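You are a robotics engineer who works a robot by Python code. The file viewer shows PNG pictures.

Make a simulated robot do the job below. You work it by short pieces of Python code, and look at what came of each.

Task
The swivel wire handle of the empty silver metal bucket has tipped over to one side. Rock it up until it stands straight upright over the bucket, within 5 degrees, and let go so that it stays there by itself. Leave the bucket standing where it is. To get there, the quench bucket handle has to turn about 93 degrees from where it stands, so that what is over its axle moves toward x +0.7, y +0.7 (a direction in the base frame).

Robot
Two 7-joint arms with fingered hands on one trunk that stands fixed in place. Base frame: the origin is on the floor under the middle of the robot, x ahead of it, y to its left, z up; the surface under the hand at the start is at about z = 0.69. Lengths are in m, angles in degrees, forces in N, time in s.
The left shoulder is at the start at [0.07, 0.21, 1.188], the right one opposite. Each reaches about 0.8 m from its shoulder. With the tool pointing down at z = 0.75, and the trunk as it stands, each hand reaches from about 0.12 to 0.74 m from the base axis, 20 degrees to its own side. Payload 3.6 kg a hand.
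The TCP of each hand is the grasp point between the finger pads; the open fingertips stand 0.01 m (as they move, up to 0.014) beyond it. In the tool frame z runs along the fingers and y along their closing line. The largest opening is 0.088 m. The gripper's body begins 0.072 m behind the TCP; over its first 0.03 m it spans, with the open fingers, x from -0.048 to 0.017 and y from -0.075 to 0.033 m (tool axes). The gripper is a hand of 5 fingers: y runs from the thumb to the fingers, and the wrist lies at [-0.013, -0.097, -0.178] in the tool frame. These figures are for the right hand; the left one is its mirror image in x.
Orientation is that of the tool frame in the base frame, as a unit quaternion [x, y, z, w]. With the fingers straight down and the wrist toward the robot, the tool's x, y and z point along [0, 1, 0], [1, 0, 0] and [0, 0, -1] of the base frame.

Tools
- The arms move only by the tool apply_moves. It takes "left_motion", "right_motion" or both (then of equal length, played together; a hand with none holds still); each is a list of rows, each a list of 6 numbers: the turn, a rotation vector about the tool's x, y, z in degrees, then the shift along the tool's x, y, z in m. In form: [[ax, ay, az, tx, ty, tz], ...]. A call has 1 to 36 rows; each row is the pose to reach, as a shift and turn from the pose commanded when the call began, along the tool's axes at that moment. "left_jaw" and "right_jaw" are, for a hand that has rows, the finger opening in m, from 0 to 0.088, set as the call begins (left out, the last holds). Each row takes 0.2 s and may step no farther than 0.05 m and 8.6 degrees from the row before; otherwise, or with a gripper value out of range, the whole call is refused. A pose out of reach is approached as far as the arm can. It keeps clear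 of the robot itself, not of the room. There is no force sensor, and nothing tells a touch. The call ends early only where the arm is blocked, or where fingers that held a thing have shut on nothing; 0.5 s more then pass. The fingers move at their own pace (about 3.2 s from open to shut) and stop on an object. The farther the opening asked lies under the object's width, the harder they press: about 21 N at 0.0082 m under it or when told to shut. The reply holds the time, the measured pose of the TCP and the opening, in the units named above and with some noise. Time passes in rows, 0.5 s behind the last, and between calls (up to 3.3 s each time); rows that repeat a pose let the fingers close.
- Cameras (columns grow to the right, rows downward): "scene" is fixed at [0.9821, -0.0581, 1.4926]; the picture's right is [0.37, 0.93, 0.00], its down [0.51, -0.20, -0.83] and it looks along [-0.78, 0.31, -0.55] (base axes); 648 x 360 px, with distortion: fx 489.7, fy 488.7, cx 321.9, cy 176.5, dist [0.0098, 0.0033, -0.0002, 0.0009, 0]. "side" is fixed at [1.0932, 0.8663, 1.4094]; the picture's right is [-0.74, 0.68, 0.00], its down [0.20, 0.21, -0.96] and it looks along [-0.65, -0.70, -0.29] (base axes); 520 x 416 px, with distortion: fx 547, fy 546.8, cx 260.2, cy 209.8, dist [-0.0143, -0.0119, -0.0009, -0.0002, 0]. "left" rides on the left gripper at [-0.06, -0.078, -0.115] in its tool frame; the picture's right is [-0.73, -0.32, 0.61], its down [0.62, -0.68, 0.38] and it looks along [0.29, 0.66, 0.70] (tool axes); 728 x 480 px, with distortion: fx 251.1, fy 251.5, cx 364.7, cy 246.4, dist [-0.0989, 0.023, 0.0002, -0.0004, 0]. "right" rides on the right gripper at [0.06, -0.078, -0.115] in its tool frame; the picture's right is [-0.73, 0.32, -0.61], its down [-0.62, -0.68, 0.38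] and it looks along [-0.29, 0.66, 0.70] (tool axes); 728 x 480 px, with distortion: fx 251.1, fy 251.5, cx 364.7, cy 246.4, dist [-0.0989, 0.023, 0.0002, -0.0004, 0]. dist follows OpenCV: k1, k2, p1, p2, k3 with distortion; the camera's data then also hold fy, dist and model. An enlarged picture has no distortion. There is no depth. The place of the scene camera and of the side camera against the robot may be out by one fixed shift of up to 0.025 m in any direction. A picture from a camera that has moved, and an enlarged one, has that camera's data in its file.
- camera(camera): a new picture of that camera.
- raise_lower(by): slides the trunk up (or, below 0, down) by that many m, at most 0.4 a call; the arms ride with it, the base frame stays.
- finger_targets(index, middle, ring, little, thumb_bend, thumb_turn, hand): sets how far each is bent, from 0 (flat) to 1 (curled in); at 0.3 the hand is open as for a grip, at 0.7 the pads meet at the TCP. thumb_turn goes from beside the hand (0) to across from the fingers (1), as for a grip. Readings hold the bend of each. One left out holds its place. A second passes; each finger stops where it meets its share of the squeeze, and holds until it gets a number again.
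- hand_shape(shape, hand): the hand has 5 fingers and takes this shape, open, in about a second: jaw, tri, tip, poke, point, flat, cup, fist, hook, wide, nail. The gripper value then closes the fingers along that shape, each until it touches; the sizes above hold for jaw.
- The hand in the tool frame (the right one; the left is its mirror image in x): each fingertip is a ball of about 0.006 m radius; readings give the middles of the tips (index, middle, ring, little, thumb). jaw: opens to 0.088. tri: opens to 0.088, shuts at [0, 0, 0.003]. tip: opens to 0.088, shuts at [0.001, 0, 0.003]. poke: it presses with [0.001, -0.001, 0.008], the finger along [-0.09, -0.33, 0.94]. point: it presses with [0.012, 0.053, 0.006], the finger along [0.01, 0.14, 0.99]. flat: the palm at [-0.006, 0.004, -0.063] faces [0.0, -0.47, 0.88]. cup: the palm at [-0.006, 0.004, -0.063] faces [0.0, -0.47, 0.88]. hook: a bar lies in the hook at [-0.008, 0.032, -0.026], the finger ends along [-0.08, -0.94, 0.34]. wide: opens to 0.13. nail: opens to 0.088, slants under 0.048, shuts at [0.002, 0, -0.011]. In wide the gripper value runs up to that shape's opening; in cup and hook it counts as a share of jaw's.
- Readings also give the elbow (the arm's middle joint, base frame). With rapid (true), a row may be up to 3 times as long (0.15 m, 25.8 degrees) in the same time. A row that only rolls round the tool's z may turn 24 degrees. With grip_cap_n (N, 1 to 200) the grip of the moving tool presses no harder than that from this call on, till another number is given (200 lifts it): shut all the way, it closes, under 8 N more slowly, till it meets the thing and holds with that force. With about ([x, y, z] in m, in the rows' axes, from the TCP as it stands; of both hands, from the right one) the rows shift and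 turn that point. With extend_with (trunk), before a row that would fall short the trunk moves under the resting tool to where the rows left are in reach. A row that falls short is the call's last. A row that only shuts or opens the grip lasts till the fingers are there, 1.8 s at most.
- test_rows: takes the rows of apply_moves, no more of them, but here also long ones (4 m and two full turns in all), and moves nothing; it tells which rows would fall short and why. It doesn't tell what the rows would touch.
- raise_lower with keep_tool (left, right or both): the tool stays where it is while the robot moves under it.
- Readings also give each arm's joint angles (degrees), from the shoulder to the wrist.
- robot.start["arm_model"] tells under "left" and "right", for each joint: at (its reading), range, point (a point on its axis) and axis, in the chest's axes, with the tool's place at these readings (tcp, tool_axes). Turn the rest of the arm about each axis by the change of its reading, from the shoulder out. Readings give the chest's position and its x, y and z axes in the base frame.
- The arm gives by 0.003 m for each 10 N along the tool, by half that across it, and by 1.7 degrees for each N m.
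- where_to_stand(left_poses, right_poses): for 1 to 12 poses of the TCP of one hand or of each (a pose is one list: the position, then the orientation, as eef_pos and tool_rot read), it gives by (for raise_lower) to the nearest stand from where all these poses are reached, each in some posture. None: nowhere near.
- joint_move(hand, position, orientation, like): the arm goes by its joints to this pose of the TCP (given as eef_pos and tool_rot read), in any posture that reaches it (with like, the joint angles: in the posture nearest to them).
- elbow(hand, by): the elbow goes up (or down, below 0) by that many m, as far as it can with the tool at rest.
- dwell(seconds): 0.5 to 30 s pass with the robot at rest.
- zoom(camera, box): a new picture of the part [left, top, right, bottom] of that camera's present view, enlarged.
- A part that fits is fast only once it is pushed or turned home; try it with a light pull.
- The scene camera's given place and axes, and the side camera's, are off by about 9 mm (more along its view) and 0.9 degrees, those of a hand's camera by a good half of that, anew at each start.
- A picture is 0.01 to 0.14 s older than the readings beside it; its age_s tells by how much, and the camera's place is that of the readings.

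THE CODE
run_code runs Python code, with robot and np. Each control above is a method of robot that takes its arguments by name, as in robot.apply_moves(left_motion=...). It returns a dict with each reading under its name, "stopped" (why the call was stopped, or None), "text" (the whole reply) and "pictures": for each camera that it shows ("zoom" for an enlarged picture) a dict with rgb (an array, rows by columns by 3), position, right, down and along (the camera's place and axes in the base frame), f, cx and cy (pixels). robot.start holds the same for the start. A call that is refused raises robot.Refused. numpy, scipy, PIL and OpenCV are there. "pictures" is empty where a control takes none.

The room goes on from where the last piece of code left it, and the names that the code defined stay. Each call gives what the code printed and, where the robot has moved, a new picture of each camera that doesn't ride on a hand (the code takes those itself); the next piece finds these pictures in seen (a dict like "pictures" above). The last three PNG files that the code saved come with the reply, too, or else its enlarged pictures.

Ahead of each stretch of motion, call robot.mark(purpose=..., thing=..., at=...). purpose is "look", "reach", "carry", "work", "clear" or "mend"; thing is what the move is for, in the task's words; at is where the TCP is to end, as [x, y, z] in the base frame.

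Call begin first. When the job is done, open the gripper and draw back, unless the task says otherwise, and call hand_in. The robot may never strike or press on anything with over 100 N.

Request:
begin()

```text
The code runs in /workdir/runs/start0.
t: 0.0
left_eef_pos: [0.3672, 0.3583, 1.2066]
left_tool_rot: [0.708, 0.707, -0.001, 0.0]
left_finger_gap: 0.0877
left_shape: jaw
left_bend: [0.3, 0.3, 0.3, 0.3, 0.3, 0.97]
left_fingertips: [[-0.0041, 0.0488, 0.0017], [0.0084, 0.0499, 0.0028], [0.0234, 0.0498, 0.0003], [0.036, 0.0472, -0.0153], [0.0001, -0.0498, 0.0005]]
left_joint angles: [41.6, 105.1, -5.1, 126.5, 101.9, -80.9, 34.3]
left_elbow: [0.0402, 0.5074, 1.2655]
right_eef_pos: [0.5676, -0.0338, 1.1975]
right_tool_rot: [0.706, 0.708, 0.0, 0.0]
right_finger_gap: 0.0878
right_shape: jaw
right_bend: [0.3, 0.3, 0.3, 0.3, 0.3, 0.97]
right_fingertips: [[0.0039, 0.0488, 0.0025], [-0.0092, 0.0495, 0.0033], [-0.0233, 0.0503, 0.0], [-0.0352, 0.0484, -0.0158], [-0.0001, -0.0497, 0.0015]]
right_joint angles: [119.8, 22.8, -96.2, 88.7, -96.6, 80.9, -113.1]
right_elbow: [0.3276, -0.3027, 1.329]
trunk travel left (down, up): [-0.723, 0.217]
chest position: [0.0024, 0.0018, 1.1879]
chest axes: [[1.0, 0.0004, -0.0021], [-0.0004, 1.0, -0.0012], [0.0021, 0.0012, 1.0]]
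at 0 s; pictures: scene, side
```

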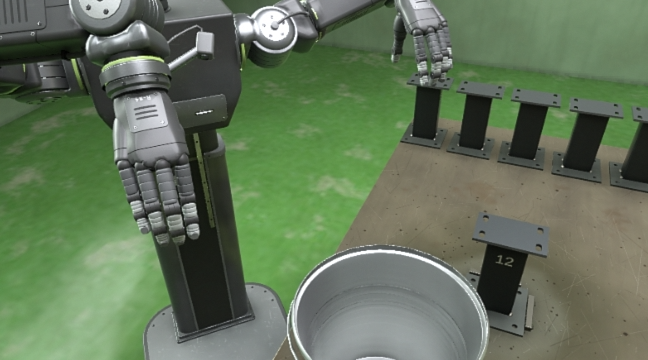

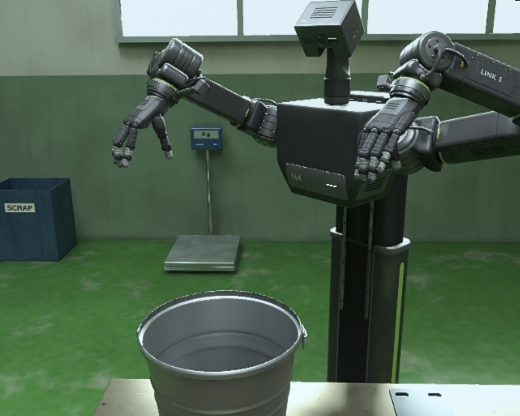

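```python
from PIL import Image
import cv2, json
print(robot.start.keys())
print(robot.start['arm_model'])
P={}
for c in ['scene','side','left','right']:
    r=robot.camera(camera=c)
    P[c]=r['pictures'][c]
    print(c,{k:v for k,v in P[c].items() if k!='rgb'})
Image.fromarray(P['left']['rgb']).save('l.png')
Image.fromarray(P['right']['rgb']).save('r.png')
```

```text
dict_keys(['stopped', 'text', 't', 'left_eef_pos', 'left_tool_rot', 'left_finger_gap', 'left_shape', 'left_bend', 'left_fingertips', 'left_joint angles', 'left_elbow', 'right_eef_pos', 'right_tool_rot', 'right_finger_gap', 'right_shape', 'right_bend', 'right_fingertips', 'right_joint angles', 'right_elbow', 'trunk travel left (down, up)', 'chest position', 'chest axes', 'pictures', 'arm_model'])
{'left': {'at': [41.65, 105.06, -5.11, 126.53, 101.94, -80.85, 34.31], 'range': [[-66.0, 170.0], [-23.0, 147.0], [-147.0, 147.0], [2.0, 144.0], [-164.0, 164.0], [-81.0, 81.0], [-172.0, 172.0]], 'point': [[0.0675, 0.1409, 0.0005], [0.0675, 0.2089, 0.0005], [0.0515, 0.2977, 0.0185], [0.0376, 0.5057, 0.0778], [0.117, 0.4768, 0.1268], [0.2647, 0.3666, 0.1992], [0.298, 0.3666, 0.1554]], 'axis': [[0.0, -1.0, -0.0012], [0.7458, -0.0008, 0.6662], [0.1731, -0.9654, -0.1949], [0.5743, 0.2597, -0.7764], [-0.746, 0.5566, -0.3656], [-0.4487, -0.8258, -0.3416], [-0.6044, -0.0012, 0.7967]], 'slides': [False, False, False, False, False, False, False], 'tcp': [0.3622, 0.3542, 0.0217], 'tool_axes': [[-0.0004, 1.0, 0.0012], [1.0, 0.0004, 0.0032], [0.0032, 0.0012, -1.0]]}, 'right': {'at': [119.85, 22.75, -96.18, 88.75, -96.56, 80.87, -113.06], 'range': [[-66.0, 170.0], [-23.0, 147.0], [-147.0, 147.0], [2.0, 144.0], [-164.0, 164.0], [-81.0, 81.0], [-172.0, 172.0]], 'point': [[0.0675, -0.1438, 0.0001], [0.0675, -0.2117, 0.0], [0.141,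 -0.2473, 0.0424], [0.3238, -0.3038, 0.1441], [0.3845, -0.2311, 0.1677], [0.4645, -0.0513, 0.1895], [0.4978, -0.0512, 0.1457]], 'axis': [[0.0, -1.0, -0.0012], [0.4996, 0.001, -0.8663], [0.7989, -0.3873, 0.4602], [-0.4606, 0.0982, 0.8822], [0.4043, 0.908, 0.11], [-0.7324, 0.3934, -0.5558], [0.6051, 0.0018, -0.7961]], 'slides': [False, False, False, False, False, False, False], 'tcp': [0.5621, -0.0382, 0.0121], 'tool_axes': [[0.0004, 1.0, 0.0026], [1.0, -0.0004, 0.0042], [0.0042, 0.0026, -1.0]]}}
scene {'position': array([ 0.9821, -0.0581,  1.4926]), 'right': array([0.3684, 0.9297, 0.    ]), 'down': array([ 0.5128, -0.2032, -0.8341]), 'along': array([-0.7754,  0.3073, -0.5516]), 'f': 489.7, 'cx': 321.9, 'cy': 176.5, 'fy': 488.7, 'dist': array([ 0.0098,  0.0033, -0.0002,  0.0009,  0.    ]), 'model': 'radial', 'age_s': 0.049}
side {'position': array([1.0932, 0.8663, 1.4094]), 'right': array([-0.7369,  0.676 ,  0.    ]), 'down': array([ 0.1966,  0.2143, -0.9568]), 'along': array([-0.6468, -0.705 , -0.2908]), 'f': 547.0, 'cx': 260.2, 'cy': 209.8, 'fy': 546.8, 'dist': array([-0.0143, -0.0119, -0.0009, -0.0002,  0.    ]), 'model': 'radial', 'age_s': 0.043}
left {'position': array([0.2884, 0.297 , 1.3212]), 'right': array([-0.3251, -0.7267, -0.6052]), 'down': array([-0.681 ,  0.6239, -0.3834]), 'along': array([ 0.6562,  0.2875, -0.6977]), 'f': 251.1, 'cx': 364.7, 'cy': 246.4, 'fy': 251.5, 'dist': array([-0.0989,  0.023 ,  0.0002, -0.0004,  0.    ]), 'model': 'radial', 'age_s': 0.028}
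right {'position': array([0.4891, 0.0254, 1.3128]), 'right': array([ 0.3221, -0.7263,  0.6072]), 'down': array([-0.6816, -0.623 , -0.3836]), 'along': array([ 0.6569, -0.2902, -0.6959]), 'f': 251.1, 'cx': 364.7, 'cy': 246.4, 'fy': 251.5, 'dist': array([-0.0989,  0.023 ,  0.0002, -0.0004,  0.    ]), 'model': 'radial', 'age_s': 0.047}
at 0 s; pictures: l.png, r.png
```

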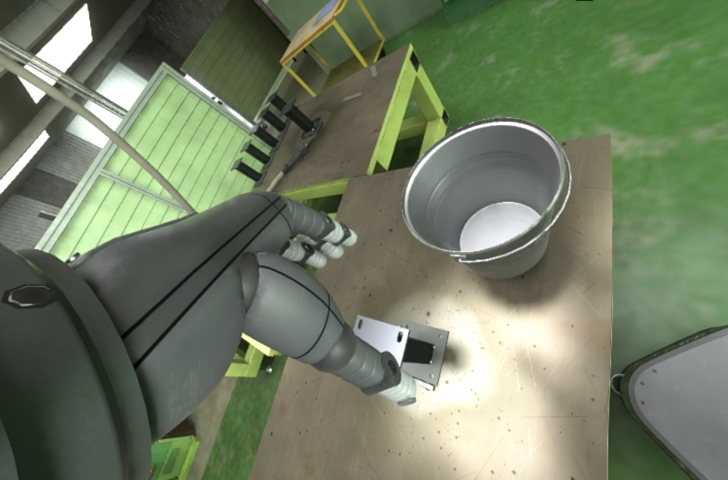

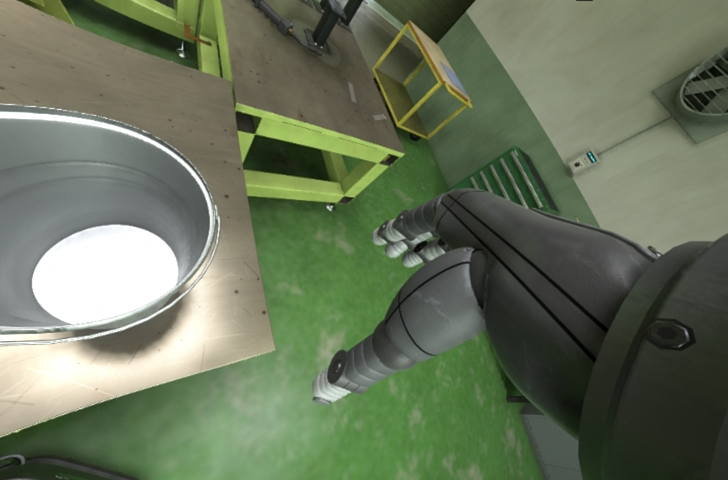

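```python
z1=robot.zoom(camera='scene',box=[270,225,510,360])['pictures']['zoom']
z2=robot.zoom(camera='side',box=[125,265,325,416])['pictures']['zoom']
for z in (z1,z2): print({k:(v if k!='rgb' else v.shape) for k,v in z.items()})
```

```text
{'position': array([ 0.9821, -0.0581,  1.4926]), 'right': array([0.3684, 0.9297, 0.    ]), 'down': array([ 0.5128, -0.2032, -0.8341]), 'along': array([-0.7754,  0.3073, -0.5516]), 'f': 1301.2, 'cx': 143.6, 'cy': -129.0, 'age_s': 0.049, 'rgb': (359, 648, 3)}
{'position': array([1.0932, 0.8663, 1.4094]), 'right': array([-0.7369,  0.676 ,  0.    ]), 'down': array([ 0.1966,  0.2143, -0.9568]), 'along': array([-0.6468, -0.705 , -0.2908]), 'f': 1417.0, 'cx': 351.5, 'cy': -129.5, 'age_s': 0.043, 'rgb': (417, 520, 3)}
at 0 s; pictures: 006_zoom.png, 007_zoom.png
```

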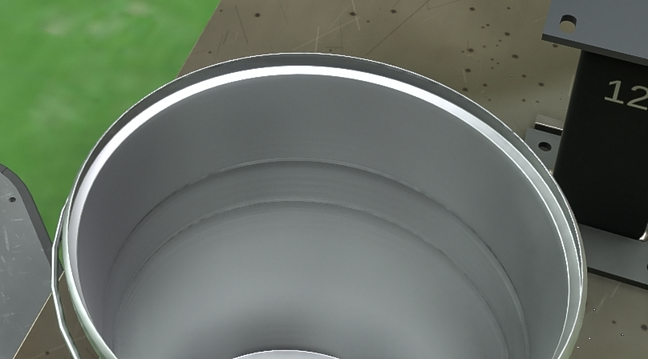

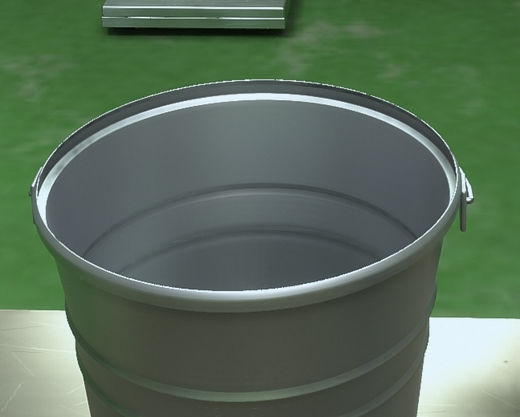

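```python
z3=robot.zoom(camera='left',box=[385,105,595,290])['pictures']['zoom']
z4=robot.zoom(camera='right',box=[0,180,260,380])['pictures']['zoom']
z5=robot.zoom(camera='side',box=[275,305,325,365])['pictures']['zoom']
for z in (z3,z4,z5): print({k:(v if k!='rgb' else v.shape) for k,v in z.items()})
```

```text
{'position': array([0.2884, 0.297 , 1.3212]), 'right': array([-0.3251, -0.7267, -0.6052]), 'down': array([-0.681 ,  0.6239, -0.3834]), 'along': array([ 0.6562,  0.2875, -0.6977]), 'f': 591.7, 'cx': 39.8, 'cy': 367.7, 'age_s': 0.028, 'rgb': (479, 728, 3)}
{'position': array([0.4891, 0.0254, 1.3128]), 'right': array([ 0.3221, -0.7263,  0.6072]), 'down': array([-0.6816, -0.623 , -0.3836]), 'along': array([ 0.6569, -0.2902, -0.6959]), 'f': 545.1, 'cx': 909.9, 'cy': 159.9, 'age_s': 0.047, 'rgb': (479, 728, 3)}
{'position': array([1.0932, 0.8663, 1.4094]), 'right': array([-0.7369,  0.676 ,  0.    ]), 'down': array([ 0.1966,  0.2143, -0.9568]), 'along': array([-0.6468, -0.705 , -0.2908]), 'f': 3784.8, 'cx': -16.1, 'cy': -659.4, 'age_s': 0.043, 'rgb': (417, 520, 3)}
at 0 s; pictures: 008_zoom.png, 009_zoom.png, 010_zoom.png
```

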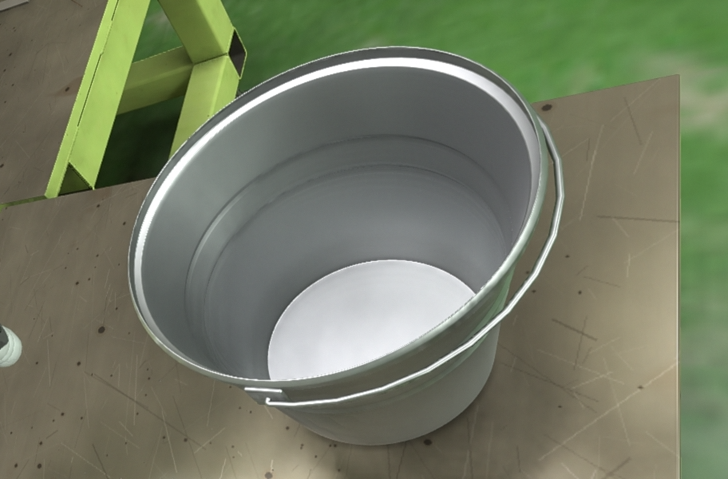

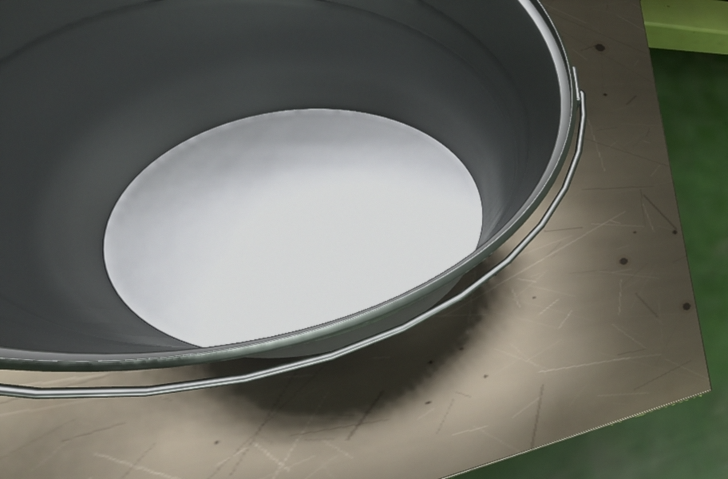

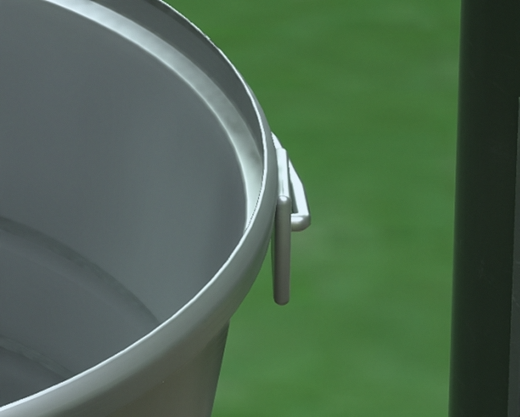

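```python
from scipy.optimize import least_squares
from scipy.spatial.transform import Rotation as Rot
def ray(c,u,v):
    fy=c.get('fy',c['f'])
    if 'dist' in c:
        K=np.array([[c['f'],0,c['cx']],[0,fy,c['cy']],[0,0,1]])
        x,y=cv2.undistortPoints(np.array([[[u,v]]],float),K,np.array(c['dist']))[0,0]
    else:
        x,y=(u-c['cx'])/c['f'],(v-c['cy'])/fy
    d=x*c['right']+y*c['down']+c['along']
    return np.array(c['position']),d/np.linalg.norm(d)
def proj(c,X):
    X=np.atleast_2d(X)-c['position']
    z=X@c['along'];x=X@c['right']/z;y=X@c['down']/z
    if 'dist' in c:
        k1,k2,p1,p2,k3=c['dist'];r2=x*x+y*y;s=1+k1*r2+k2*r2**2+k3*r2**3
        x,y=x*s+2*p1*x*y+p2*(r2+2*x*x),y*s+p1*(r2+2*y*y)+2*p2*x*y
    return np.c_[c['f']*x+c['cx'],c.get('fy',c['f'])*y+c['cy']]
def tri(obs):
    A=np.zeros((3,3));b=np.zeros(3)
    for c,u,v in obs:
        o,d=ray(c,u,v);M=np.eye(3)-np.outer(d,d);A+=M;b+=M@o
    X=np.linalg.solve(A,b)
    return X,[np.round(np.linalg.norm(np.cross(X-ray(c,u,v)[0],ray(c,u,v)[1])),4) for c,u,v in obs]
def onz(c,u,v,z):
    o,d=ray(c,u,v);return o+d*(z-o[2])/d[2]
print('pivotL',tri([(z3,268,402),(z5,303,222)]))
print('pivotR',tri([(z4,582,93),(z2,31,194)]))
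def up(z,name,s=2,box=None):
    im=Image.fromarray(z['rgb'])
    if box: im=im.crop(box)
    im.resize((im.width*s,im.height*s),Image.LANCZOS).save(name)
up(z3,'a.png');up(z4,'b.png');up(z2,'c.png')
```

```text
pivotL (array([0.48488885, 0.3156683 , 0.93797977]), [np.float64(0.0015), np.float64(0.0015)])
pivotR (array([0.68972335, 0.11009253, 0.93541948]), [np.float64(0.0031), np.float64(0.0031)])
at 0 s; pictures: a.png, b.png, c.png
```

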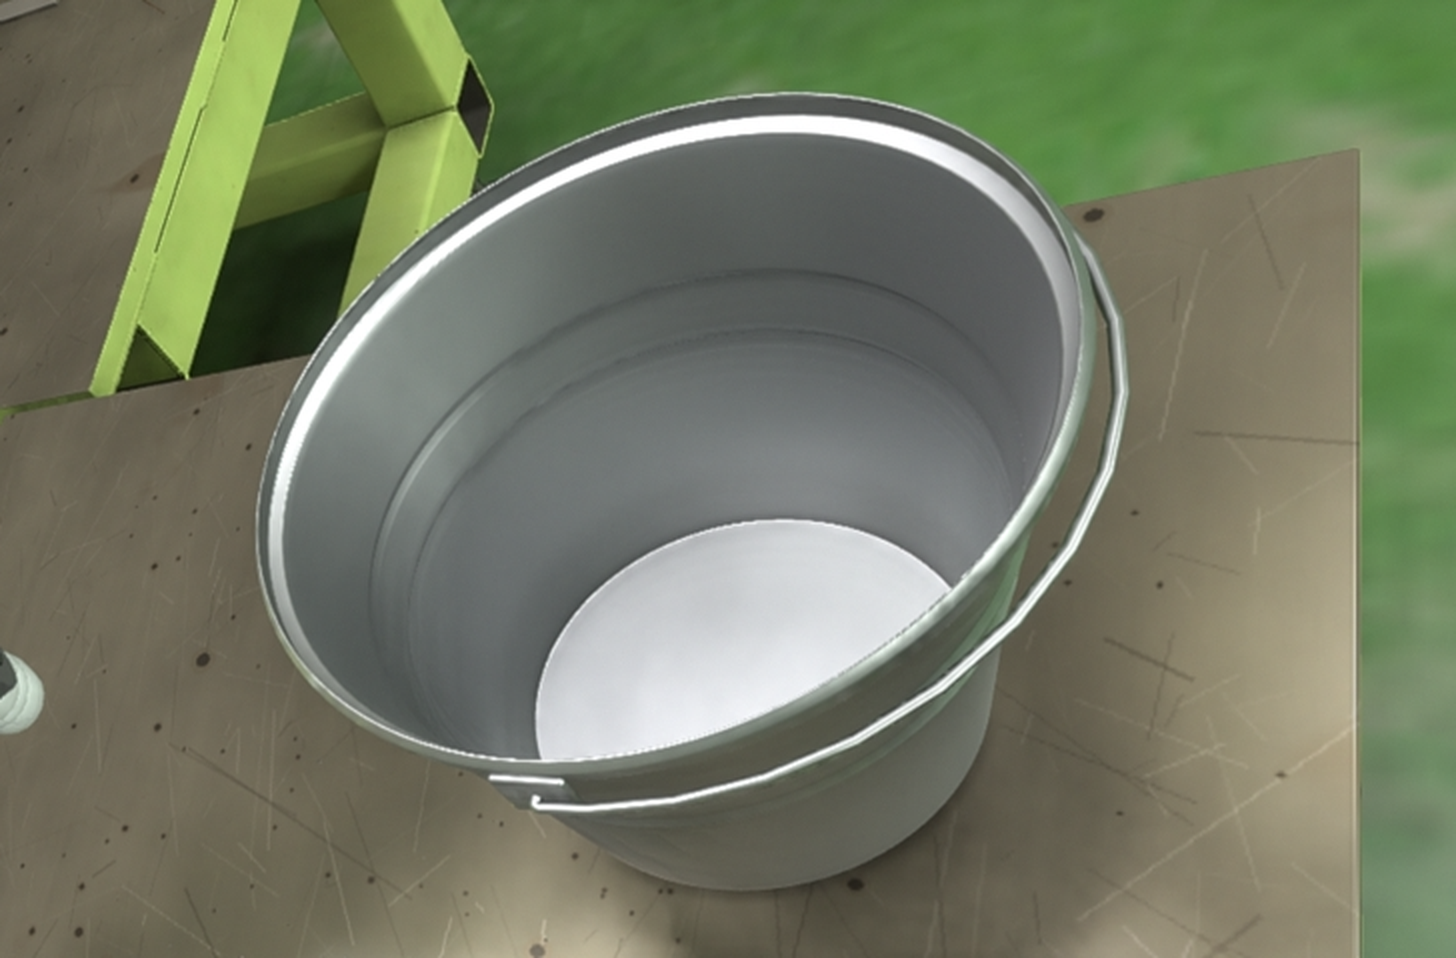

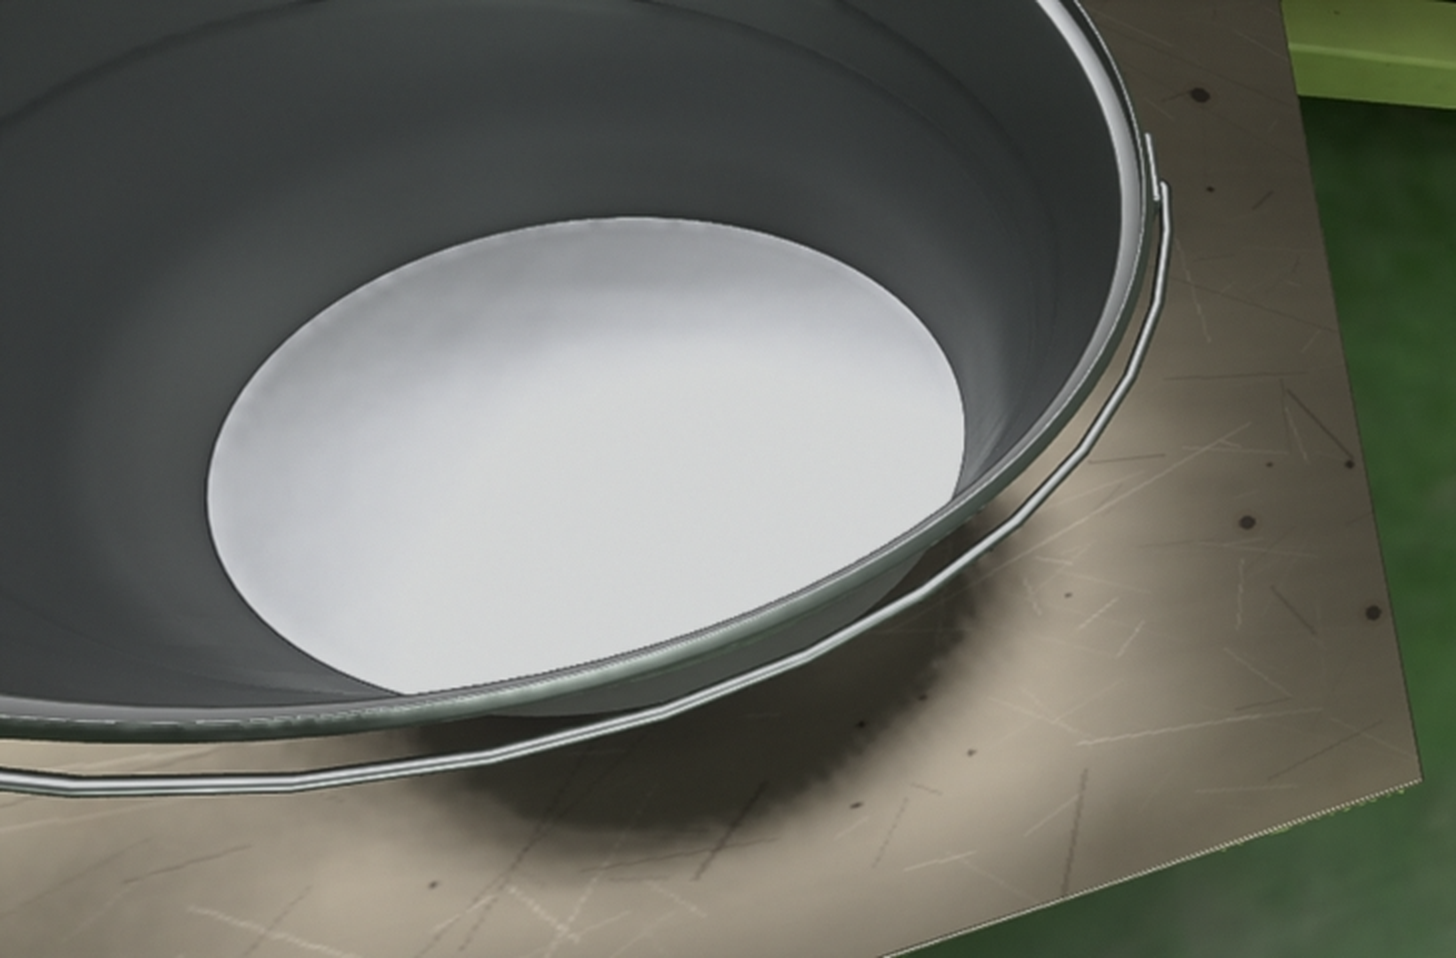

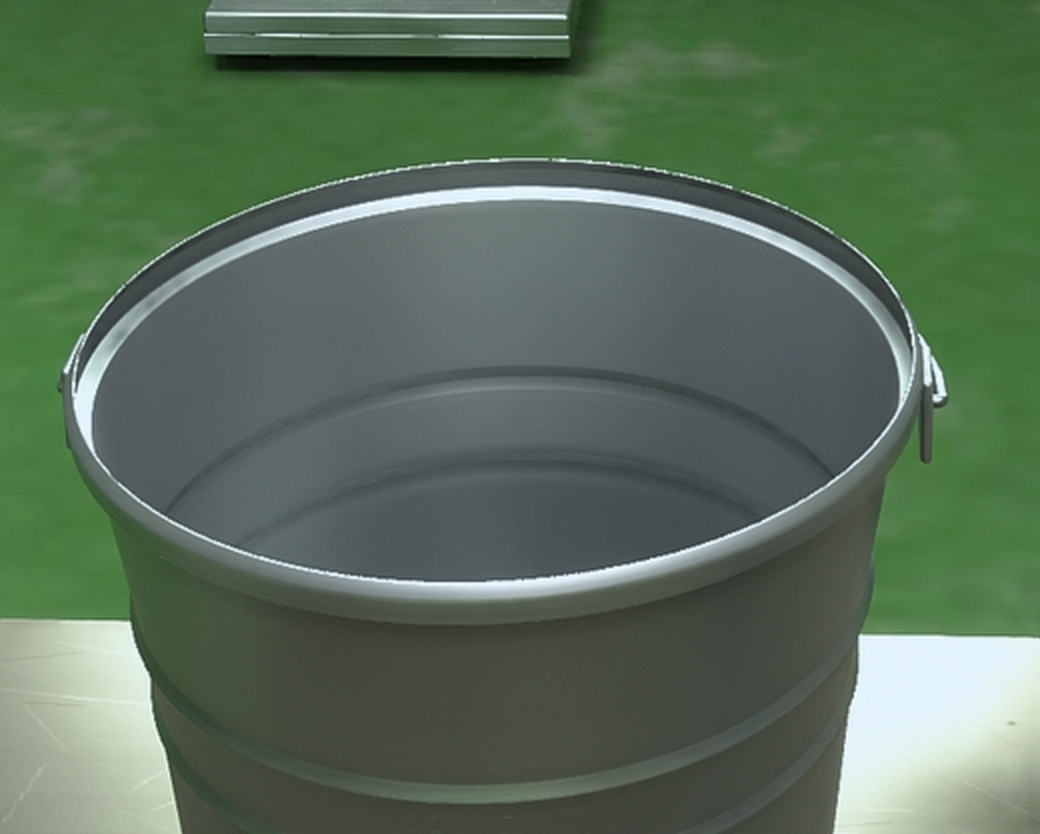

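```python
def h(pts,s=2): return (np.array(pts,float)+0.5)/s-0.5
rim={'left':(z3,h([(790,93),(640,119),(520,170),(400,255),(310,365),(262,500),(275,610),(340,700),(440,750),(560,762),(700,738),(850,668),(960,582),(1035,485),(1078,360),(1072,240),(1000,150),(900,106)])),
 'side':(z2,h([(535,158),(400,167),(250,208),(130,280),(78,370),(92,445),(180,522),(320,570),(470,581),(640,562),(800,503),(895,425),(912,340),(850,250),(700,180)])),
 'scene':(z1,h([(305,53),(200,71),(120,120),(72,195),(66,260),(95,340),(420,72),(510,128),(570,205),(583,270),(570,340)],1)),
 'right':(z4,h([(1080,10),(1125,110),(1143,210),(1120,310),(1050,415),(950,508),(800,594),(600,667),(400,707),(200,724),(20,717)]))}
wire={'left':(z3,h([(590,809),(675,800),(768,777),(855,742),(938,690),(1008,627),(1067,553),(1106,472),(1123,392),(1116,322),(1090,255)])),
 'right':(z4,h([(1166,230),(1156,305),(1130,378),(1082,453),(1015,523),(920,595),(806,657),(665,712),(492,756),(295,783),(75,787)])),
 'scene':(z1,h([(63,213),(55,250),(54,289),(62,330),(76,357)],1))}
piv=[('left',z3,h([(537,805)])[0],1),('side',z5,np.array([303,222.]),1),('right',z4,h([(1164,185)])[0],-1),('side',z2,h([(62,387)])[0],-1)]
names=['scene','side','left','right']
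def corr(c,d):
    c=dict(c);R=Rot.from_rotvec(d[:3]).as_matrix()
    for k in('right','down','along'): c[k]=R@c[k]
    c['position']=c['position']+d[3:];return c
def wirepts(p,t,th=None):
    cx,cy,zr,Rr,zp,a,b,yaw,th0=p[:9]
    if th is None: th=th0
    ax=np.array([-np.sin(yaw),np.cos(yaw),0]);n=np.array([np.cos(yaw),np.sin(yaw),0])
    r=-n*np.sin(th)+np.array([0,0,1])*np.cos(th)
    return np.array([cx,cy,zp])+np.outer(a*np.cos(t),ax)+np.outer(b*np.abs(np.sin(t))**p[9],r)
def cd(curve,pts):
    A=curve[:-1];B=curve[1:];D=B-A;out=[]
    for q in pts:
        s=np.clip(((q-A)*D).sum(1)/(D*D).sum(1),0,1);e=q-(A+s[:,None]*D);d=np.linalg.norm(e,axis=1);i=d.argmin()
        out.append(d[i]*np.sign(D[i,0]*e[i,1]-D[i,1]*e[i,0]))
    return np.array(out)
tt=np.linspace(0,2*np.pi,721)
# table marks seen by both hand cameras
marks=[[('left',z3,h([(1359,149)])[0]),('right',z4,h([(1421,779)])[0])],[('left',z3,h([(1093,215)])[0]),('right',z4,h([(1199,95)])[0])]]
def res(p,verbose=False):
    D={n:p[10+6*i:16+6*i] for i,n in enumerate(names)}
    r=[]
    C=np.c_[p[0]+p[3]*np.cos(tt),p[1]+p[3]*np.sin(tt),p[2]+0*tt]
    for n,(c,pts) in rim.items(): r.append(cd(proj(corr(c,D[n]),C),pts)/1.5)
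    W=wirepts(p,tt/2)
    for n,(c,pts) in wire.items(): r.append(cd(proj(corr(c,D[n]),W),pts)/1.0)
    for n,c,q,s in piv: r.append((proj(corr(c,D[n]),W[0 if s>0 else -1])[0]-q)/(c['f']/500))
    for n,c,q in marks[0]: r.append((proj(corr(c,D[n]),p[34:37])[0]-q)/1.0)
    for n in names:
        k=1 if n in('scene','side') else .55
        r.append(D[n][:3]/np.radians(.55*k));r.append(D[n][3:]/(0.012 if k==1 else 0.003))
    if verbose:
        for x in r: print(np.round(x,1))
    return np.concatenate(r)
p0=np.r_[.587,.213,.95,.138,.936,.146,.16,np.radians(45),np.radians(93),1,np.zeros(24),onz(z4,710,389,.69)]
s=least_squares(res,p0,x_scale=0.01);p=s.x;res(p,True)
cov=np.linalg.inv(s.jac.T@s.jac)
print(np.round(p[:10],4),np.degrees(p[7:9]),np.round(np.sqrt(np.diag(cov))[:10],4));print(np.round(p[10:34].reshape(4,6),4),p[34:])
print(wirepts(p,np.array([np.pi/2])))
```

```text
[ 0.  -0.3 -0.2  0.2  0.  -0.2 -0.2  0.4  0.7  0.4  0.3 -0.2  0.1 -0.1
 -0.9  1.6  0.9 -0.1]
[ 0.7  0.7  0.1 -0.1 -0.7  0.1  0.2  0.5 -0.3 -0.4 -0.4  0.9 -0.3 -0.9
  0.1]
[-0.2 -0.9 -1.1  0.2  1.5  3.1  1.6 -0.1  0.8 -0.8 -0.3]
[ 0.3 -1.3  0.1 -0.2 -1.5 -0.9 -1.  -0.3 -0.1  0.2 -0.8]
[ 0.1 -0.4 -0.   0.8  0.5 -0.3 -0.2 -0.5  0.  -0.6 -0. ]
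[ 0.  -0.1  0.6  0.6  0.4  0.5  0.4  0.4  0.1  0.2 -0. ]
[ 0.9 -0.6 -0.5  0.1 -2.1]
[-0.1  0.8]
[-0.1 -0.2]
[-0.4 -0.1]
[ 0.1 -0.6]
[-0. -0.]
[0. 0.]
[-2.4  0.2 -0.6]
[1.  1.5 0.7]
[ 0.5 -0.4 -0. ]
[ 0.2 -0.1  0.6]
[ 0.3  0.3 -0.2]
[ 0.2 -0.4 -0.5]
[0.8 0.  0.2]
[-0.5  0.   0.1]
[0.5874 0.2124 0.9563 0.1351 0.9378 0.1446 0.1442 0.791  1.6307 1.0005] [45.31882967 93.43313615] [0.0027 0.0025 0.004  0.0011 0.0042 0.0013 0.0013 0.0057 0.0099 0.0141]
[[-0.0234  0.0015 -0.0061  0.0115  0.0182  0.0084]
 [ 0.0045 -0.0042 -0.0002  0.0022 -0.0016  0.0077]
 [ 0.0015  0.0014 -0.0009  0.0006 -0.0011 -0.0014]
 [ 0.0043  0.0002  0.0013 -0.0015  0.0001  0.0004]] [ 0.63111165 -0.13473438  0.69810792]
[[0.48619679 0.11007761 0.92915055]]
at 0 s; pictures: none, as the robot has not moved
```

```python
from scipy.spatial.transform import Slerp
C0=np.array([p[0],p[1],p[4]]);yaw=p[7];Rw=0.1444
n=np.array([np.cos(yaw),np.sin(yaw),0]);ax=np.array([-np.sin(yaw),np.cos(yaw),0]);UP=np.array([0,0,1.])
def Rtool(phi):
    f=np.radians(phi);z=n*np.cos(f)-UP*np.sin(f);y=n*np.sin(f)+UP*np.cos(f)
    return Rot.from_matrix(np.c_[np.cross(y,z),y,z])
def apex(el,r=Rw):
    e=np.radians(el);return C0+r*(-n*np.cos(e)+UP*np.sin(e))
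def rows(cur,poses):
    p0,R0=cur
    return [list(np.r_[np.degrees((R0.inv()*R).as_rotvec()),R0.inv().apply(q-p0)]) for q,R in poses]
cur=(np.array(robot.start['right_eef_pos']),Rot.from_quat(robot.start['right_tool_rot']))
for phi0,phi1 in[(0,75),(0,90),(20,80),(25,90)]:
    R0=Rtool(phi0);pre=apex(-3.4)-0.04*n
    sl=Slerp([0,1],Rot.concatenate([cur[1],R0]))
    poses=[(cur[0]+(pre-cur[0])*t,sl(t)) for t in np.linspace(0,1,15)[1:]]
    poses+=[(apex(-3.4+93.4*t,Rw+.005),Rtool(phi0+(phi1-phi0)*t)) for t in np.linspace(0,1,15)]
    print(phi0,phi1,robot.test_rows(right_motion=rows(cur,poses))['text'])
f1=robot.zoom(camera='side',box=[100,105,190,177])['pictures']['zoom']
f2=robot.zoom(camera='right',box=[290,200,470,420])['pictures']['zoom']
f3=robot.zoom(camera='scene',box=[110,175,230,255])['pictures']['zoom']
```

```text
0 75 right hand would fall short: row 6, 7, 8, 9, 10, 11, 12, 13, 14, 15, 16, 17, 18, 19, 20, 21, 22, 23, 24, 25 (row 6: joint 5 at its end (1 is at the shoulder); short by 0.007 m and 2.0 degrees; another posture of the arm reaches the last pose; with extend_with the robot looks for a place from which the rows are in reach)
right fingertips at the last pose, as now bent (base frame): [[0.617, 0.247, 1.099], [0.628, 0.238, 1.098], [0.637, 0.228, 1.101], [0.642, 0.214, 1.116], [0.553, 0.176, 1.074]]
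0 90 right hand would fall short: row 6, 7, 8, 9, 10, 11, 12, 13, 14, 15, 16, 17, 18, 19, 20, 21, 22, 23 (row 6: joint 5 at its end (1 is at the shoulder); short by 0.007 m and 2.0 degrees; another posture of the arm reaches the last pose; with extend_with the robot looks for a place from which the rows are in reach)
right fingertips at the last pose, as now bent (base frame): [[0.618, 0.248, 1.086], [0.628, 0.239, 1.085], [0.638, 0.229, 1.088], [0.646, 0.218, 1.104], [0.551, 0.174, 1.087]]
20 80 right hand would fall short: row 7, 8, 9, 10, 11, 12, 13, 14, 15, 16, 17, 18, 19, 20, 21, 22, 23 (row 7: joint 5 at its end (1 is at the shoulder); short by 0.007 m and 2.0 degrees; another posture of the arm reaches the last pose; with extend_with the robot looks for a place from which the rows are in reach)
right fingertips at the last pose, as now bent (base frame): [[0.617, 0.248, 1.094], [0.628, 0.239, 1.094], [0.638, 0.228, 1.097], [0.644, 0.216, 1.112], [0.552, 0.175, 1.078]]
25 90 right hand would fall short: row 8, 9, 10, 11, 12, 13, 14, 15, 16, 17, 18, 19, 20, 21 (row 8: joint 5 at its end (1 is at the shoulder); short by 0.02 m and 5.0 degrees; another posture of the arm reaches the last pose; with extend_with the robot looks for a place from which the rows are in reach)
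right fingertips at the last pose, as now bent (base frame): [[0.618, 0.248, 1.086], [0.628, 0.239, 1.085], [0.638, 0.229, 1.088], [0.646, 0.218, 1.104], [0.551, 0.174, 1.087]]
at 0 s; pictures: scene, side, 015_zoom.png, 016_zoom.png, 017_zoom.png
```

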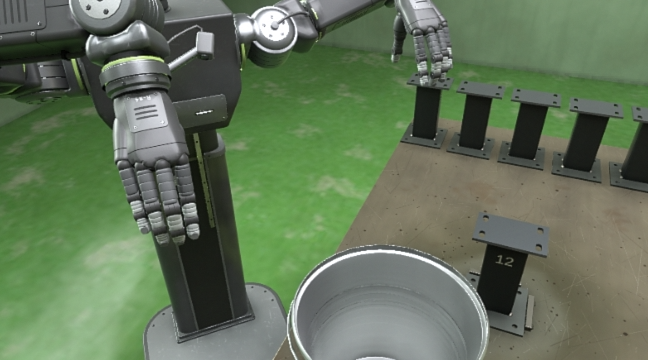

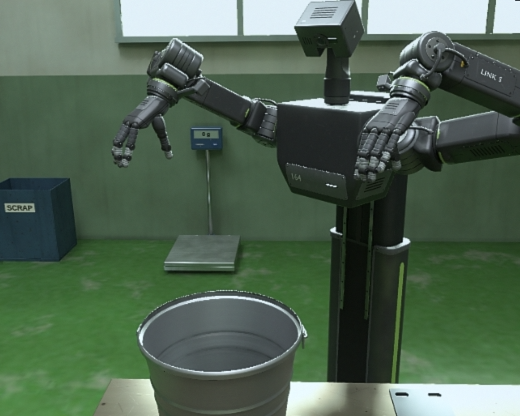

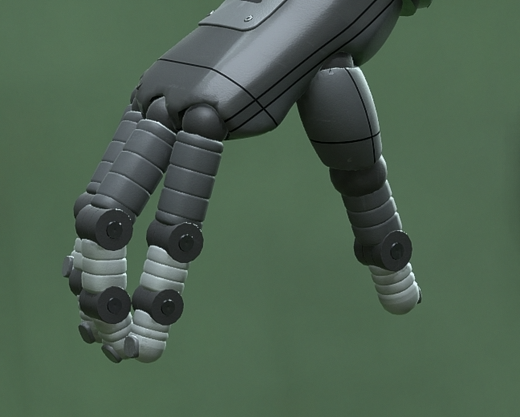

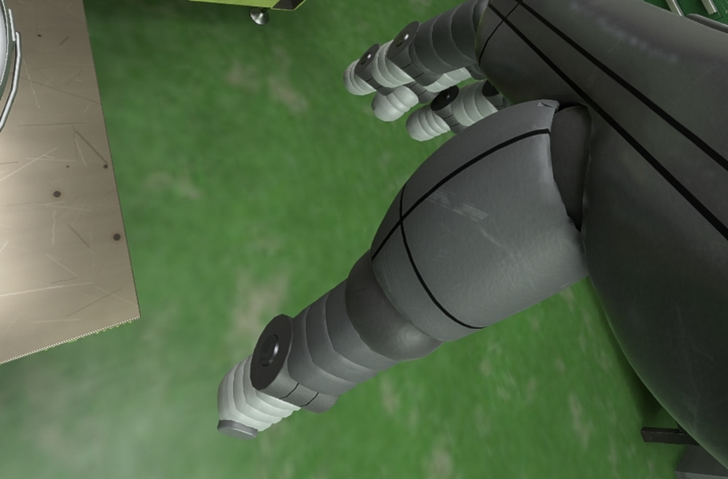

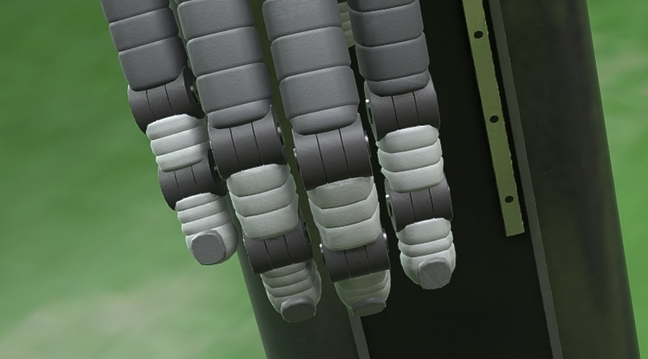

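```python
AM=robot.start['arm_model']['right']
chest=np.array(robot.start['chest position']);CA=np.array(robot.start['chest axes']).T
q_at=np.array(AM['at']);rng=np.array(AM['range']);PT=np.array(AM['point']);AX=np.array(AM['axis']);AX/=np.linalg.norm(AX,axis=1)[:,None]
def fk(q,dz=0,full=False):
    R=np.eye(3);t=np.zeros(3);pts=[]
    Rs=Rot.from_rotvec(AX*np.radians(q-q_at)[:,None]).as_matrix()
    for i in range(7):
        pts.append(R@PT[i]+t)
        t=t+R@(PT[i]-Rs[i]@PT[i]);R=R@Rs[i]
    pos=CA@(R@np.array(AM['tcp'])+t)+chest+[0,0,dz];Rm=CA@R@np.array(AM['tool_axes']).T
    if full: return pos,Rm,np.array(pts)@CA.T+chest+[0,0,dz]
    return pos,Rm
def ik(pos,R,q0,dz=0,w=0.002):
    Rm=R.as_matrix()
    def f(q):
        a,b=fk(q,dz);return np.r_[(a-pos)*100,Rot.from_matrix(b@Rm.T).as_rotvec()*20,(q-q0)*w]
    s=least_squares(f,np.clip(q0,rng[:,0]+.1,rng[:,1]-.1),bounds=(rng[:,0],rng[:,1]));return s.x,np.linalg.norm(s.fun[:6])
np.set_printoptions(suppress=True,linewidth=160)
rs=np.random.RandomState(0)
for phi in(0,25,40):
    print('phi',phi);S=[]
    for k in range(25):
        q,e=ik(apex(-3.4,Rw+.005),Rtool(phi),rs.uniform(rng[:,0],rng[:,1]))
        if e<.02:S.append(np.r_[q,fk(q,0,True)[2][3]*100])
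    S=np.array(S);print(np.round(S[np.argsort(S[:,-1])]))
for phi in(65,80,90):
    print('end phi',phi);S=[]
    for k in range(20):
        q,e=ik(apex(90),Rtool(phi),rs.uniform(rng[:,0],rng[:,1]))
        if e<.02:S.append(np.r_[q,fk(q,0,True)[2][3]*100])
    S=np.array(S)
    if len(S):print(np.round(S[np.argsort(S[:,-1])]))
```

```text
phi 0
[[  16.    9.  -53.   79.   22.   45.   -5.   17.  -24.   90.]
 [  17.   10.  -55.   79.   26.   46.   -7.   18.  -24.   90.]
 [  19.   11.  -58.   79.   30.   46.   -9.   18.  -25.   90.]
 [  -2.  -23.   -6.   79.  123.  -57. -137.    9.   -9.   91.]
 [  -2.  -23.   -6.   79.  123.  -57. -137.    9.   -9.   91.]
 [  -2.  -23.   -6.   79.  123.  -57. -137.    9.   -9.   91.]
 [  -2.  -23.   -6.   79.  123.  -57. -137.    9.   -9.   91.]
 [  -2.  -23.   -6.   79.  123.  -57. -137.    9.   -9.   91.]
 [  21.   13.  -61.   79.   35.   48.  -12.   19.  -25.   91.]
 [  37.   17.  -86.   79. -117.  -61.  154.   25.  -27.   95.]
 [  37.   17.  -86.   79. -117.  -61.  154.   25.  -27.   95.]
 [  46.   17. -100.   79.   75.   69.  -30.   29.  -27.   98.]
 [  51.   16. -106.   79. -100.  -73.  149.   30.  -27.   99.]
 [  53.   15. -110.   79.  -96.  -76.  149.   31.  -26.  100.]]
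phi 25
[[  -0.   -2.  -29.  102.   88.  -17.  -86.    9.  -19.   88.]
 [   9.   11.  -43.  102.   -8.    1.   22.   14.  -25.   89.]
 [   9.   11.  -43.  102.   -2.    1.   17.   14.  -25.   89.]
 [  12.   14.  -47.  102.   76.    5.  -58.   15.  -26.   90.]
 [  13.   14.  -49.  102.   80.    6.  -61.   16.  -27.   90.]
 [  -7.  -19.  -14.  102.   78.  -35.  -91.    6.  -10.   90.]
 [  34.   25.  -75.  102.  -81.  -29.  118.   24.  -31.   95.]
 [  44.   26.  -88.  102.  103.   39.  -59.   27.  -32.   98.]
 [  49.   26.  -94.  102.  -74.  -43.  123.   29.  -32.  100.]
 [  56.   26. -102.  102.  109.   49.  -54.   31.  -32.  102.]
 [  67.   22. -116.  102.  114.   60.  -49.   33.  -30.  106.]]
phi 40
[[   3.   -2.  -30.  109. -148.   30.  150.   11.  -18.   88.]
 [   2.   -3.  -29.  109.   33.  -30.  -32.   11.  -18.   88.]
 [   2.   -4.  -29.  109.   33.  -31.  -33.   10.  -18.   88.]
 [   2.   -4.  -28.  109.   34.  -31.  -33.   10.  -17.   88.]
 [  12.   10.  -42.  109.   13.  -24.    3.   15.  -24.   89.]
 [  -6.  -23.  -15.  109. -138.   44.  119.    7.   -8.   91.]
 [  29.   23.  -63.  109.  -23.  -26.   58.   22.  -30.   94.]
 [  39.   26.  -75.  109.  -33.  -31.   77.   26.  -32.   97.]
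 [  39.   26.  -75.  109.  -33.  -31.   78.   26.  -32.   97.]
 [  46.   28.  -83.  109.  -37.  -34.   87.   28.  -33.   99.]
 [  51.   28.  -89.  109.  141.   37.  -86.   29.  -33.  101.]
 [  77.   22. -118.  109.  -41.  -54.  120.   35.  -30.  111.]]
end phi 65
[[  52.  -23.  -30.   76.   15.  -68.   -1.   30.   -8.  104.]
 [  53.  -22.  -31.   76.   15.  -68.    0.   31.   -8.  104.]
 [  70.   -5.  -59.   76.   35.  -57.   26.   36.  -16.  110.]
 [  75.   -2.  -67.   76.   39.  -53.   32.   37.  -17.  112.]
 [  78.   -2.  -70.   76.   41.  -51.   34.   37.  -17.  113.]
 [  95.    1.  -94.   76. -129.   37. -127.   38.  -18.  121.]
 [ 100.    0. -101.   76.   53.  -33.   59.   37.  -18.  124.]
 [ 101.   -0. -102.   76. -127.   33. -121.   37.  -18.  124.]
 [ 107.   -2. -111.   76. -125.   27. -113.   37.  -17.  127.]
 [ 109.   -3. -114.   76. -125.   25. -109.   36.  -17.  128.]
 [ 128.  -17. -142.   76.   13.   -8.  146.   31.  -10.  135.]]
end phi 80
[[  67.  -23.  -34.   60.   24.  -77.    4.   33.   -7.  110.]
 [  67.  -23.  -34.   60.   24.  -77.    4.   33.   -7.  110.]
 [  67.  -23.  -34.   60.   24.  -77.    4.   33.   -7.  110.]
 [  73.  -16.  -47.   60.   37.  -72.   12.   35.  -10.  112.]
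 [  78.  -13.  -57.   60.   46.  -68.   18.   36.  -12.  114.]
 [  82.  -10.  -65.   60.   53.  -64.   21.   37.  -13.  116.]
 [  85.   -9.  -71.   60.   58.  -61.   24.   37.  -13.  117.]
 [  95.   -7.  -86.   60.   72.  -52.   28.   37.  -14.  121.]
 [ 103.   -8. -101.   60.   86.  -43.   31.   36.  -14.  125.]
 [ 115.  -12. -122.   60.  111.  -30.   28.   34.  -12.  130.]]
end phi 90
[[  82.  -22.  -48.   43.   44.  -76.    8.   35.   -8.  117.]
 [  90.  -17.  -68.   43.   65.  -68.   13.   35.   -9.  120.]
 [  95.  -16.  -82.   43.   79.  -62.   15.   36.  -10.  122.]
 [  96.  -16.  -83.   43.   80.  -62.   16.   36.  -10.  122.]
 [  96.  -16.  -83.   43.   80.  -62.   16.   36.  -10.  122.]
 [ 102.  -16.  -97.   43.  -84.   56. -164.   35.  -10.  124.]
 [ 107.  -17. -107.   43.  -72.   51. -165.   35.   -9.  126.]
 [ 112.  -19. -120.   43.  125.  -46.   11.   34.   -9.  128.]]
at 0 s; pictures: none, as the robot has not moved
```

```python
HP=np.array([[0,0,0],[0.005,0.055,0.008],[-0.04,0.055,0],[0,-0.055,0.007],[0.06,-0.078,-0.115],[-0.013,-0.097,-0.178]])
def simjoint(q1,q0=q_at):
    for t in np.linspace(0,1,11):
        q=q0+(q1-q0)*t;a,R,J=fk(q,0,True);X=HP@R.T+a
        d=np.hypot(X[:,0]-C0[0],X[:,1]-C0[1])-Rw
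        print(round(t,1),np.round(a,3),'z',np.round(R[:,2],2),'y',np.round(R[:,1],2),'clear',np.round(d.min(),3),'minz',np.round(X[:,2].min(),3),'elb',np.round(J[3],2))
for phi,back in((5,0.08),(30,0.08)):
    pre=apex(-3.4)-back*n+[0,0,0.005]
    q,e=ik(pre,Rtool(phi),np.array([8,12,-42,100,0,25 if phi<20 else -20,10.]));print(np.round(q),e);simjoint(q)
    for t in np.linspace(0,1,4)[1:]:
        q,e=ik(pre+(apex(-3.4,Rw+.008)-pre)*t,Rtool(phi),q);print(np.round(q),round(e,3))
    for t in np.linspace(0,1,12)[1:]:
        q,e=ik(apex(-3.4+93.4*t,Rw+.004),Rtool(phi+(80-phi)*t),q);print('arc',np.round(q),round(e,3))
```

```text
[ -2.  15. -39. 100.   2.  33.   9.] 0.00016598518880038885
0.0 [ 0.565 -0.036  1.199] z [ 0.  0. -1.] y [1. 0. 0.] clear 0.07 minz 1.191 elb [ 0.33 -0.3   1.33]
0.1 [0.522 0.027 1.129] z [-0.3   0.31 -0.9 ] y [ 0.95 -0.02 -0.32] clear 0.036 minz 1.099 elb [ 0.35 -0.3   1.28]
0.2 [0.47  0.08  1.089] z [-0.54  0.56 -0.62] y [ 0.76  0.   -0.65] clear 0.002 minz 1.036 elb [ 0.36 -0.29  1.22]
0.3 [0.425 0.119 1.076] z [-0.63  0.74 -0.23] y [ 0.42  0.07 -0.9 ] clear 0.017 minz 1.012 elb [ 0.37 -0.29  1.16]
0.4 [0.396 0.145 1.079] z [-0.53  0.83  0.16] y [-0.02  0.18 -0.98] clear 0.02 minz 1.022 elb [ 0.36 -0.29  1.1 ]
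0.5 [0.386 0.155 1.086] z [-0.28  0.85  0.45] y [-0.46  0.3  -0.84] clear 0.028 minz 1.042 elb [ 0.33 -0.28  1.04]
0.6 [0.393 0.153 1.087] z [0.06 0.81 0.58] y [-0.79  0.39 -0.48] clear 0.024 minz 1.018 elb [ 0.3  -0.28  0.99]
0.7 [0.409 0.139 1.073] z [0.38 0.76 0.53] y [-0.9   0.43  0.02] clear 0.012 minz 0.959 elb [ 0.25 -0.28  0.95]
0.8 [0.426 0.116 1.041] z [0.61 0.72 0.35] y [-0.76  0.39  0.52] clear 0.017 minz 0.914 elb [ 0.2  -0.28  0.92]
0.9 [0.435 0.087 0.993] z [0.71 0.7  0.12] y [-0.4   0.26  0.88] clear 0.04 minz 0.884 elb [ 0.14 -0.27  0.9 ]
1.0 [0.43  0.053 0.934] z [ 0.7   0.71 -0.09] y [0.06 0.06 1.  ] clear 0.067 minz 0.853 elb [ 0.08 -0.27  0.89]
[  1.  12. -40.  96.   2.  33.   9.] 0.0
[  5.   9. -41.  91.   2.  34.   9.] 0.0
[  8.   5. -41.  85.   2.  34.   9.] 0.0
arc [  8.   8. -41.  96.   2.  19.  10.] 0.0
arc [ 10.   9. -42. 104.   3.   4.  11.] 0.0
arc [ 14.   9. -43. 109.   5. -11.  12.] 0.0
arc [ 19.   8. -43. 113.   7. -26.  13.] 0.0
arc [ 26.   6. -44. 113.  10. -39.  14.] 0.0
arc [ 33.   3. -44. 111.  13. -50.  14.] 0.0
arc [ 40.  -1. -44. 106.  17. -60.  14.] 0.0
arc [ 47.  -5. -43.  98.  21. -67.  14.] 0.0
arc [ 54. -10. -42.  89.  24. -72.  13.] 0.0
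arc [ 62. -14. -41.  76.  27. -75.  11.] 0.0
arc [ 70. -20. -40.  60.  30. -75.   8.] 0.001
[  0.  22. -41. 119.   4.  -7.  13.] 0.0002862369551191678
0.0 [ 0.565 -0.036  1.199] z [ 0.  0. -1.] y [1. 0. 0.] clear 0.07 minz 1.191 elb [ 0.33 -0.3   1.33]
0.1 [0.518 0.038 1.132] z [-0.29  0.35 -0.89] y [ 0.95  0.03 -0.3 ] clear 0.022 minz 1.102 elb [ 0.35 -0.3   1.28]
0.2 [0.462 0.098 1.103] z [-0.52  0.63 -0.57] y [ 0.78  0.09 -0.62] clear -0.013 minz 1.048 elb [ 0.36 -0.3   1.22]
0.3 [0.418 0.139 1.104] z [-0.58  0.8  -0.13] y [ 0.47  0.2  -0.86] clear 0.01 minz 1.037 elb [ 0.36 -0.3   1.16]
0.4 [0.396 0.16  1.12 ] z [-0.43  0.85  0.3 ] y [ 0.05  0.35 -0.93] clear 0.036 minz 1.061 elb [ 0.35 -0.3   1.1 ]
0.5 [0.398 0.162 1.134] z [-0.09  0.81  0.57] y [-0.37  0.51 -0.78] clear 0.04 minz 1.095 elb [ 0.33 -0.3   1.05]
0.6 [0.417 0.15  1.132] z [0.31 0.72 0.62] y [-0.66  0.63 -0.41] clear 0.017 minz 1.052 elb [ 0.3 -0.3  1. ]
0.7 [0.44  0.129 1.106] z [0.64 0.63 0.44] y [-0.72  0.69  0.08] clear 0.011 minz 0.996 elb [ 0.26 -0.3   0.96]
0.8 [0.456 0.103 1.06 ] z [0.82 0.57 0.11] y [-0.53  0.65  0.55] clear 0.025 minz 0.954 elb [ 0.21 -0.3   0.93]
0.9 [0.453 0.077 0.999] z [ 0.79  0.56 -0.24] y [-0.13  0.53  0.84] clear 0.025 minz 0.931 elb [ 0.15 -0.3   0.91]
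1.0 [0.43  0.053 0.934] z [ 0.61  0.62 -0.5 ] y [0.35 0.36 0.87] clear 0.045 minz 0.883 elb [ 0.09 -0.31  0.9 ]
[  4.  18. -42. 115.   3.  -7.  13.] 0.0
[  7.  15. -43. 110.   3.  -7.  13.] 0.0
[ 10.  12. -44. 105.   3.  -7.  12.] 0.0
arc [ 13.  12. -44. 110.   5. -18.  13.] 0.0
arc [ 18.  12. -45. 114.   7. -30.  14.] 0.0
arc [ 23.  10. -45. 115.  10. -40.  14.] 0.0
arc [ 28.   8. -45. 115.  13. -50.  15.] 0.0
arc [ 34.   4. -45. 113.  16. -58.  15.] 0.0
arc [ 40.   1. -44. 108.  19. -65.  15.] 0.0
arc [ 46.  -3. -44. 102.  21. -70.  15.] 0.0
arc [ 52.  -6. -43.  95.  24. -73.  15.] 0.0
arc [ 58. -10. -43.  85.  26. -75.  13.] 0.0
arc [ 63. -15. -42.  74.  28. -76.  11.] 0.0
arc [ 70. -20. -40.  60.  31. -75.   8.] 0.001
at 0 s; pictures: none, as the robot has not moved
```

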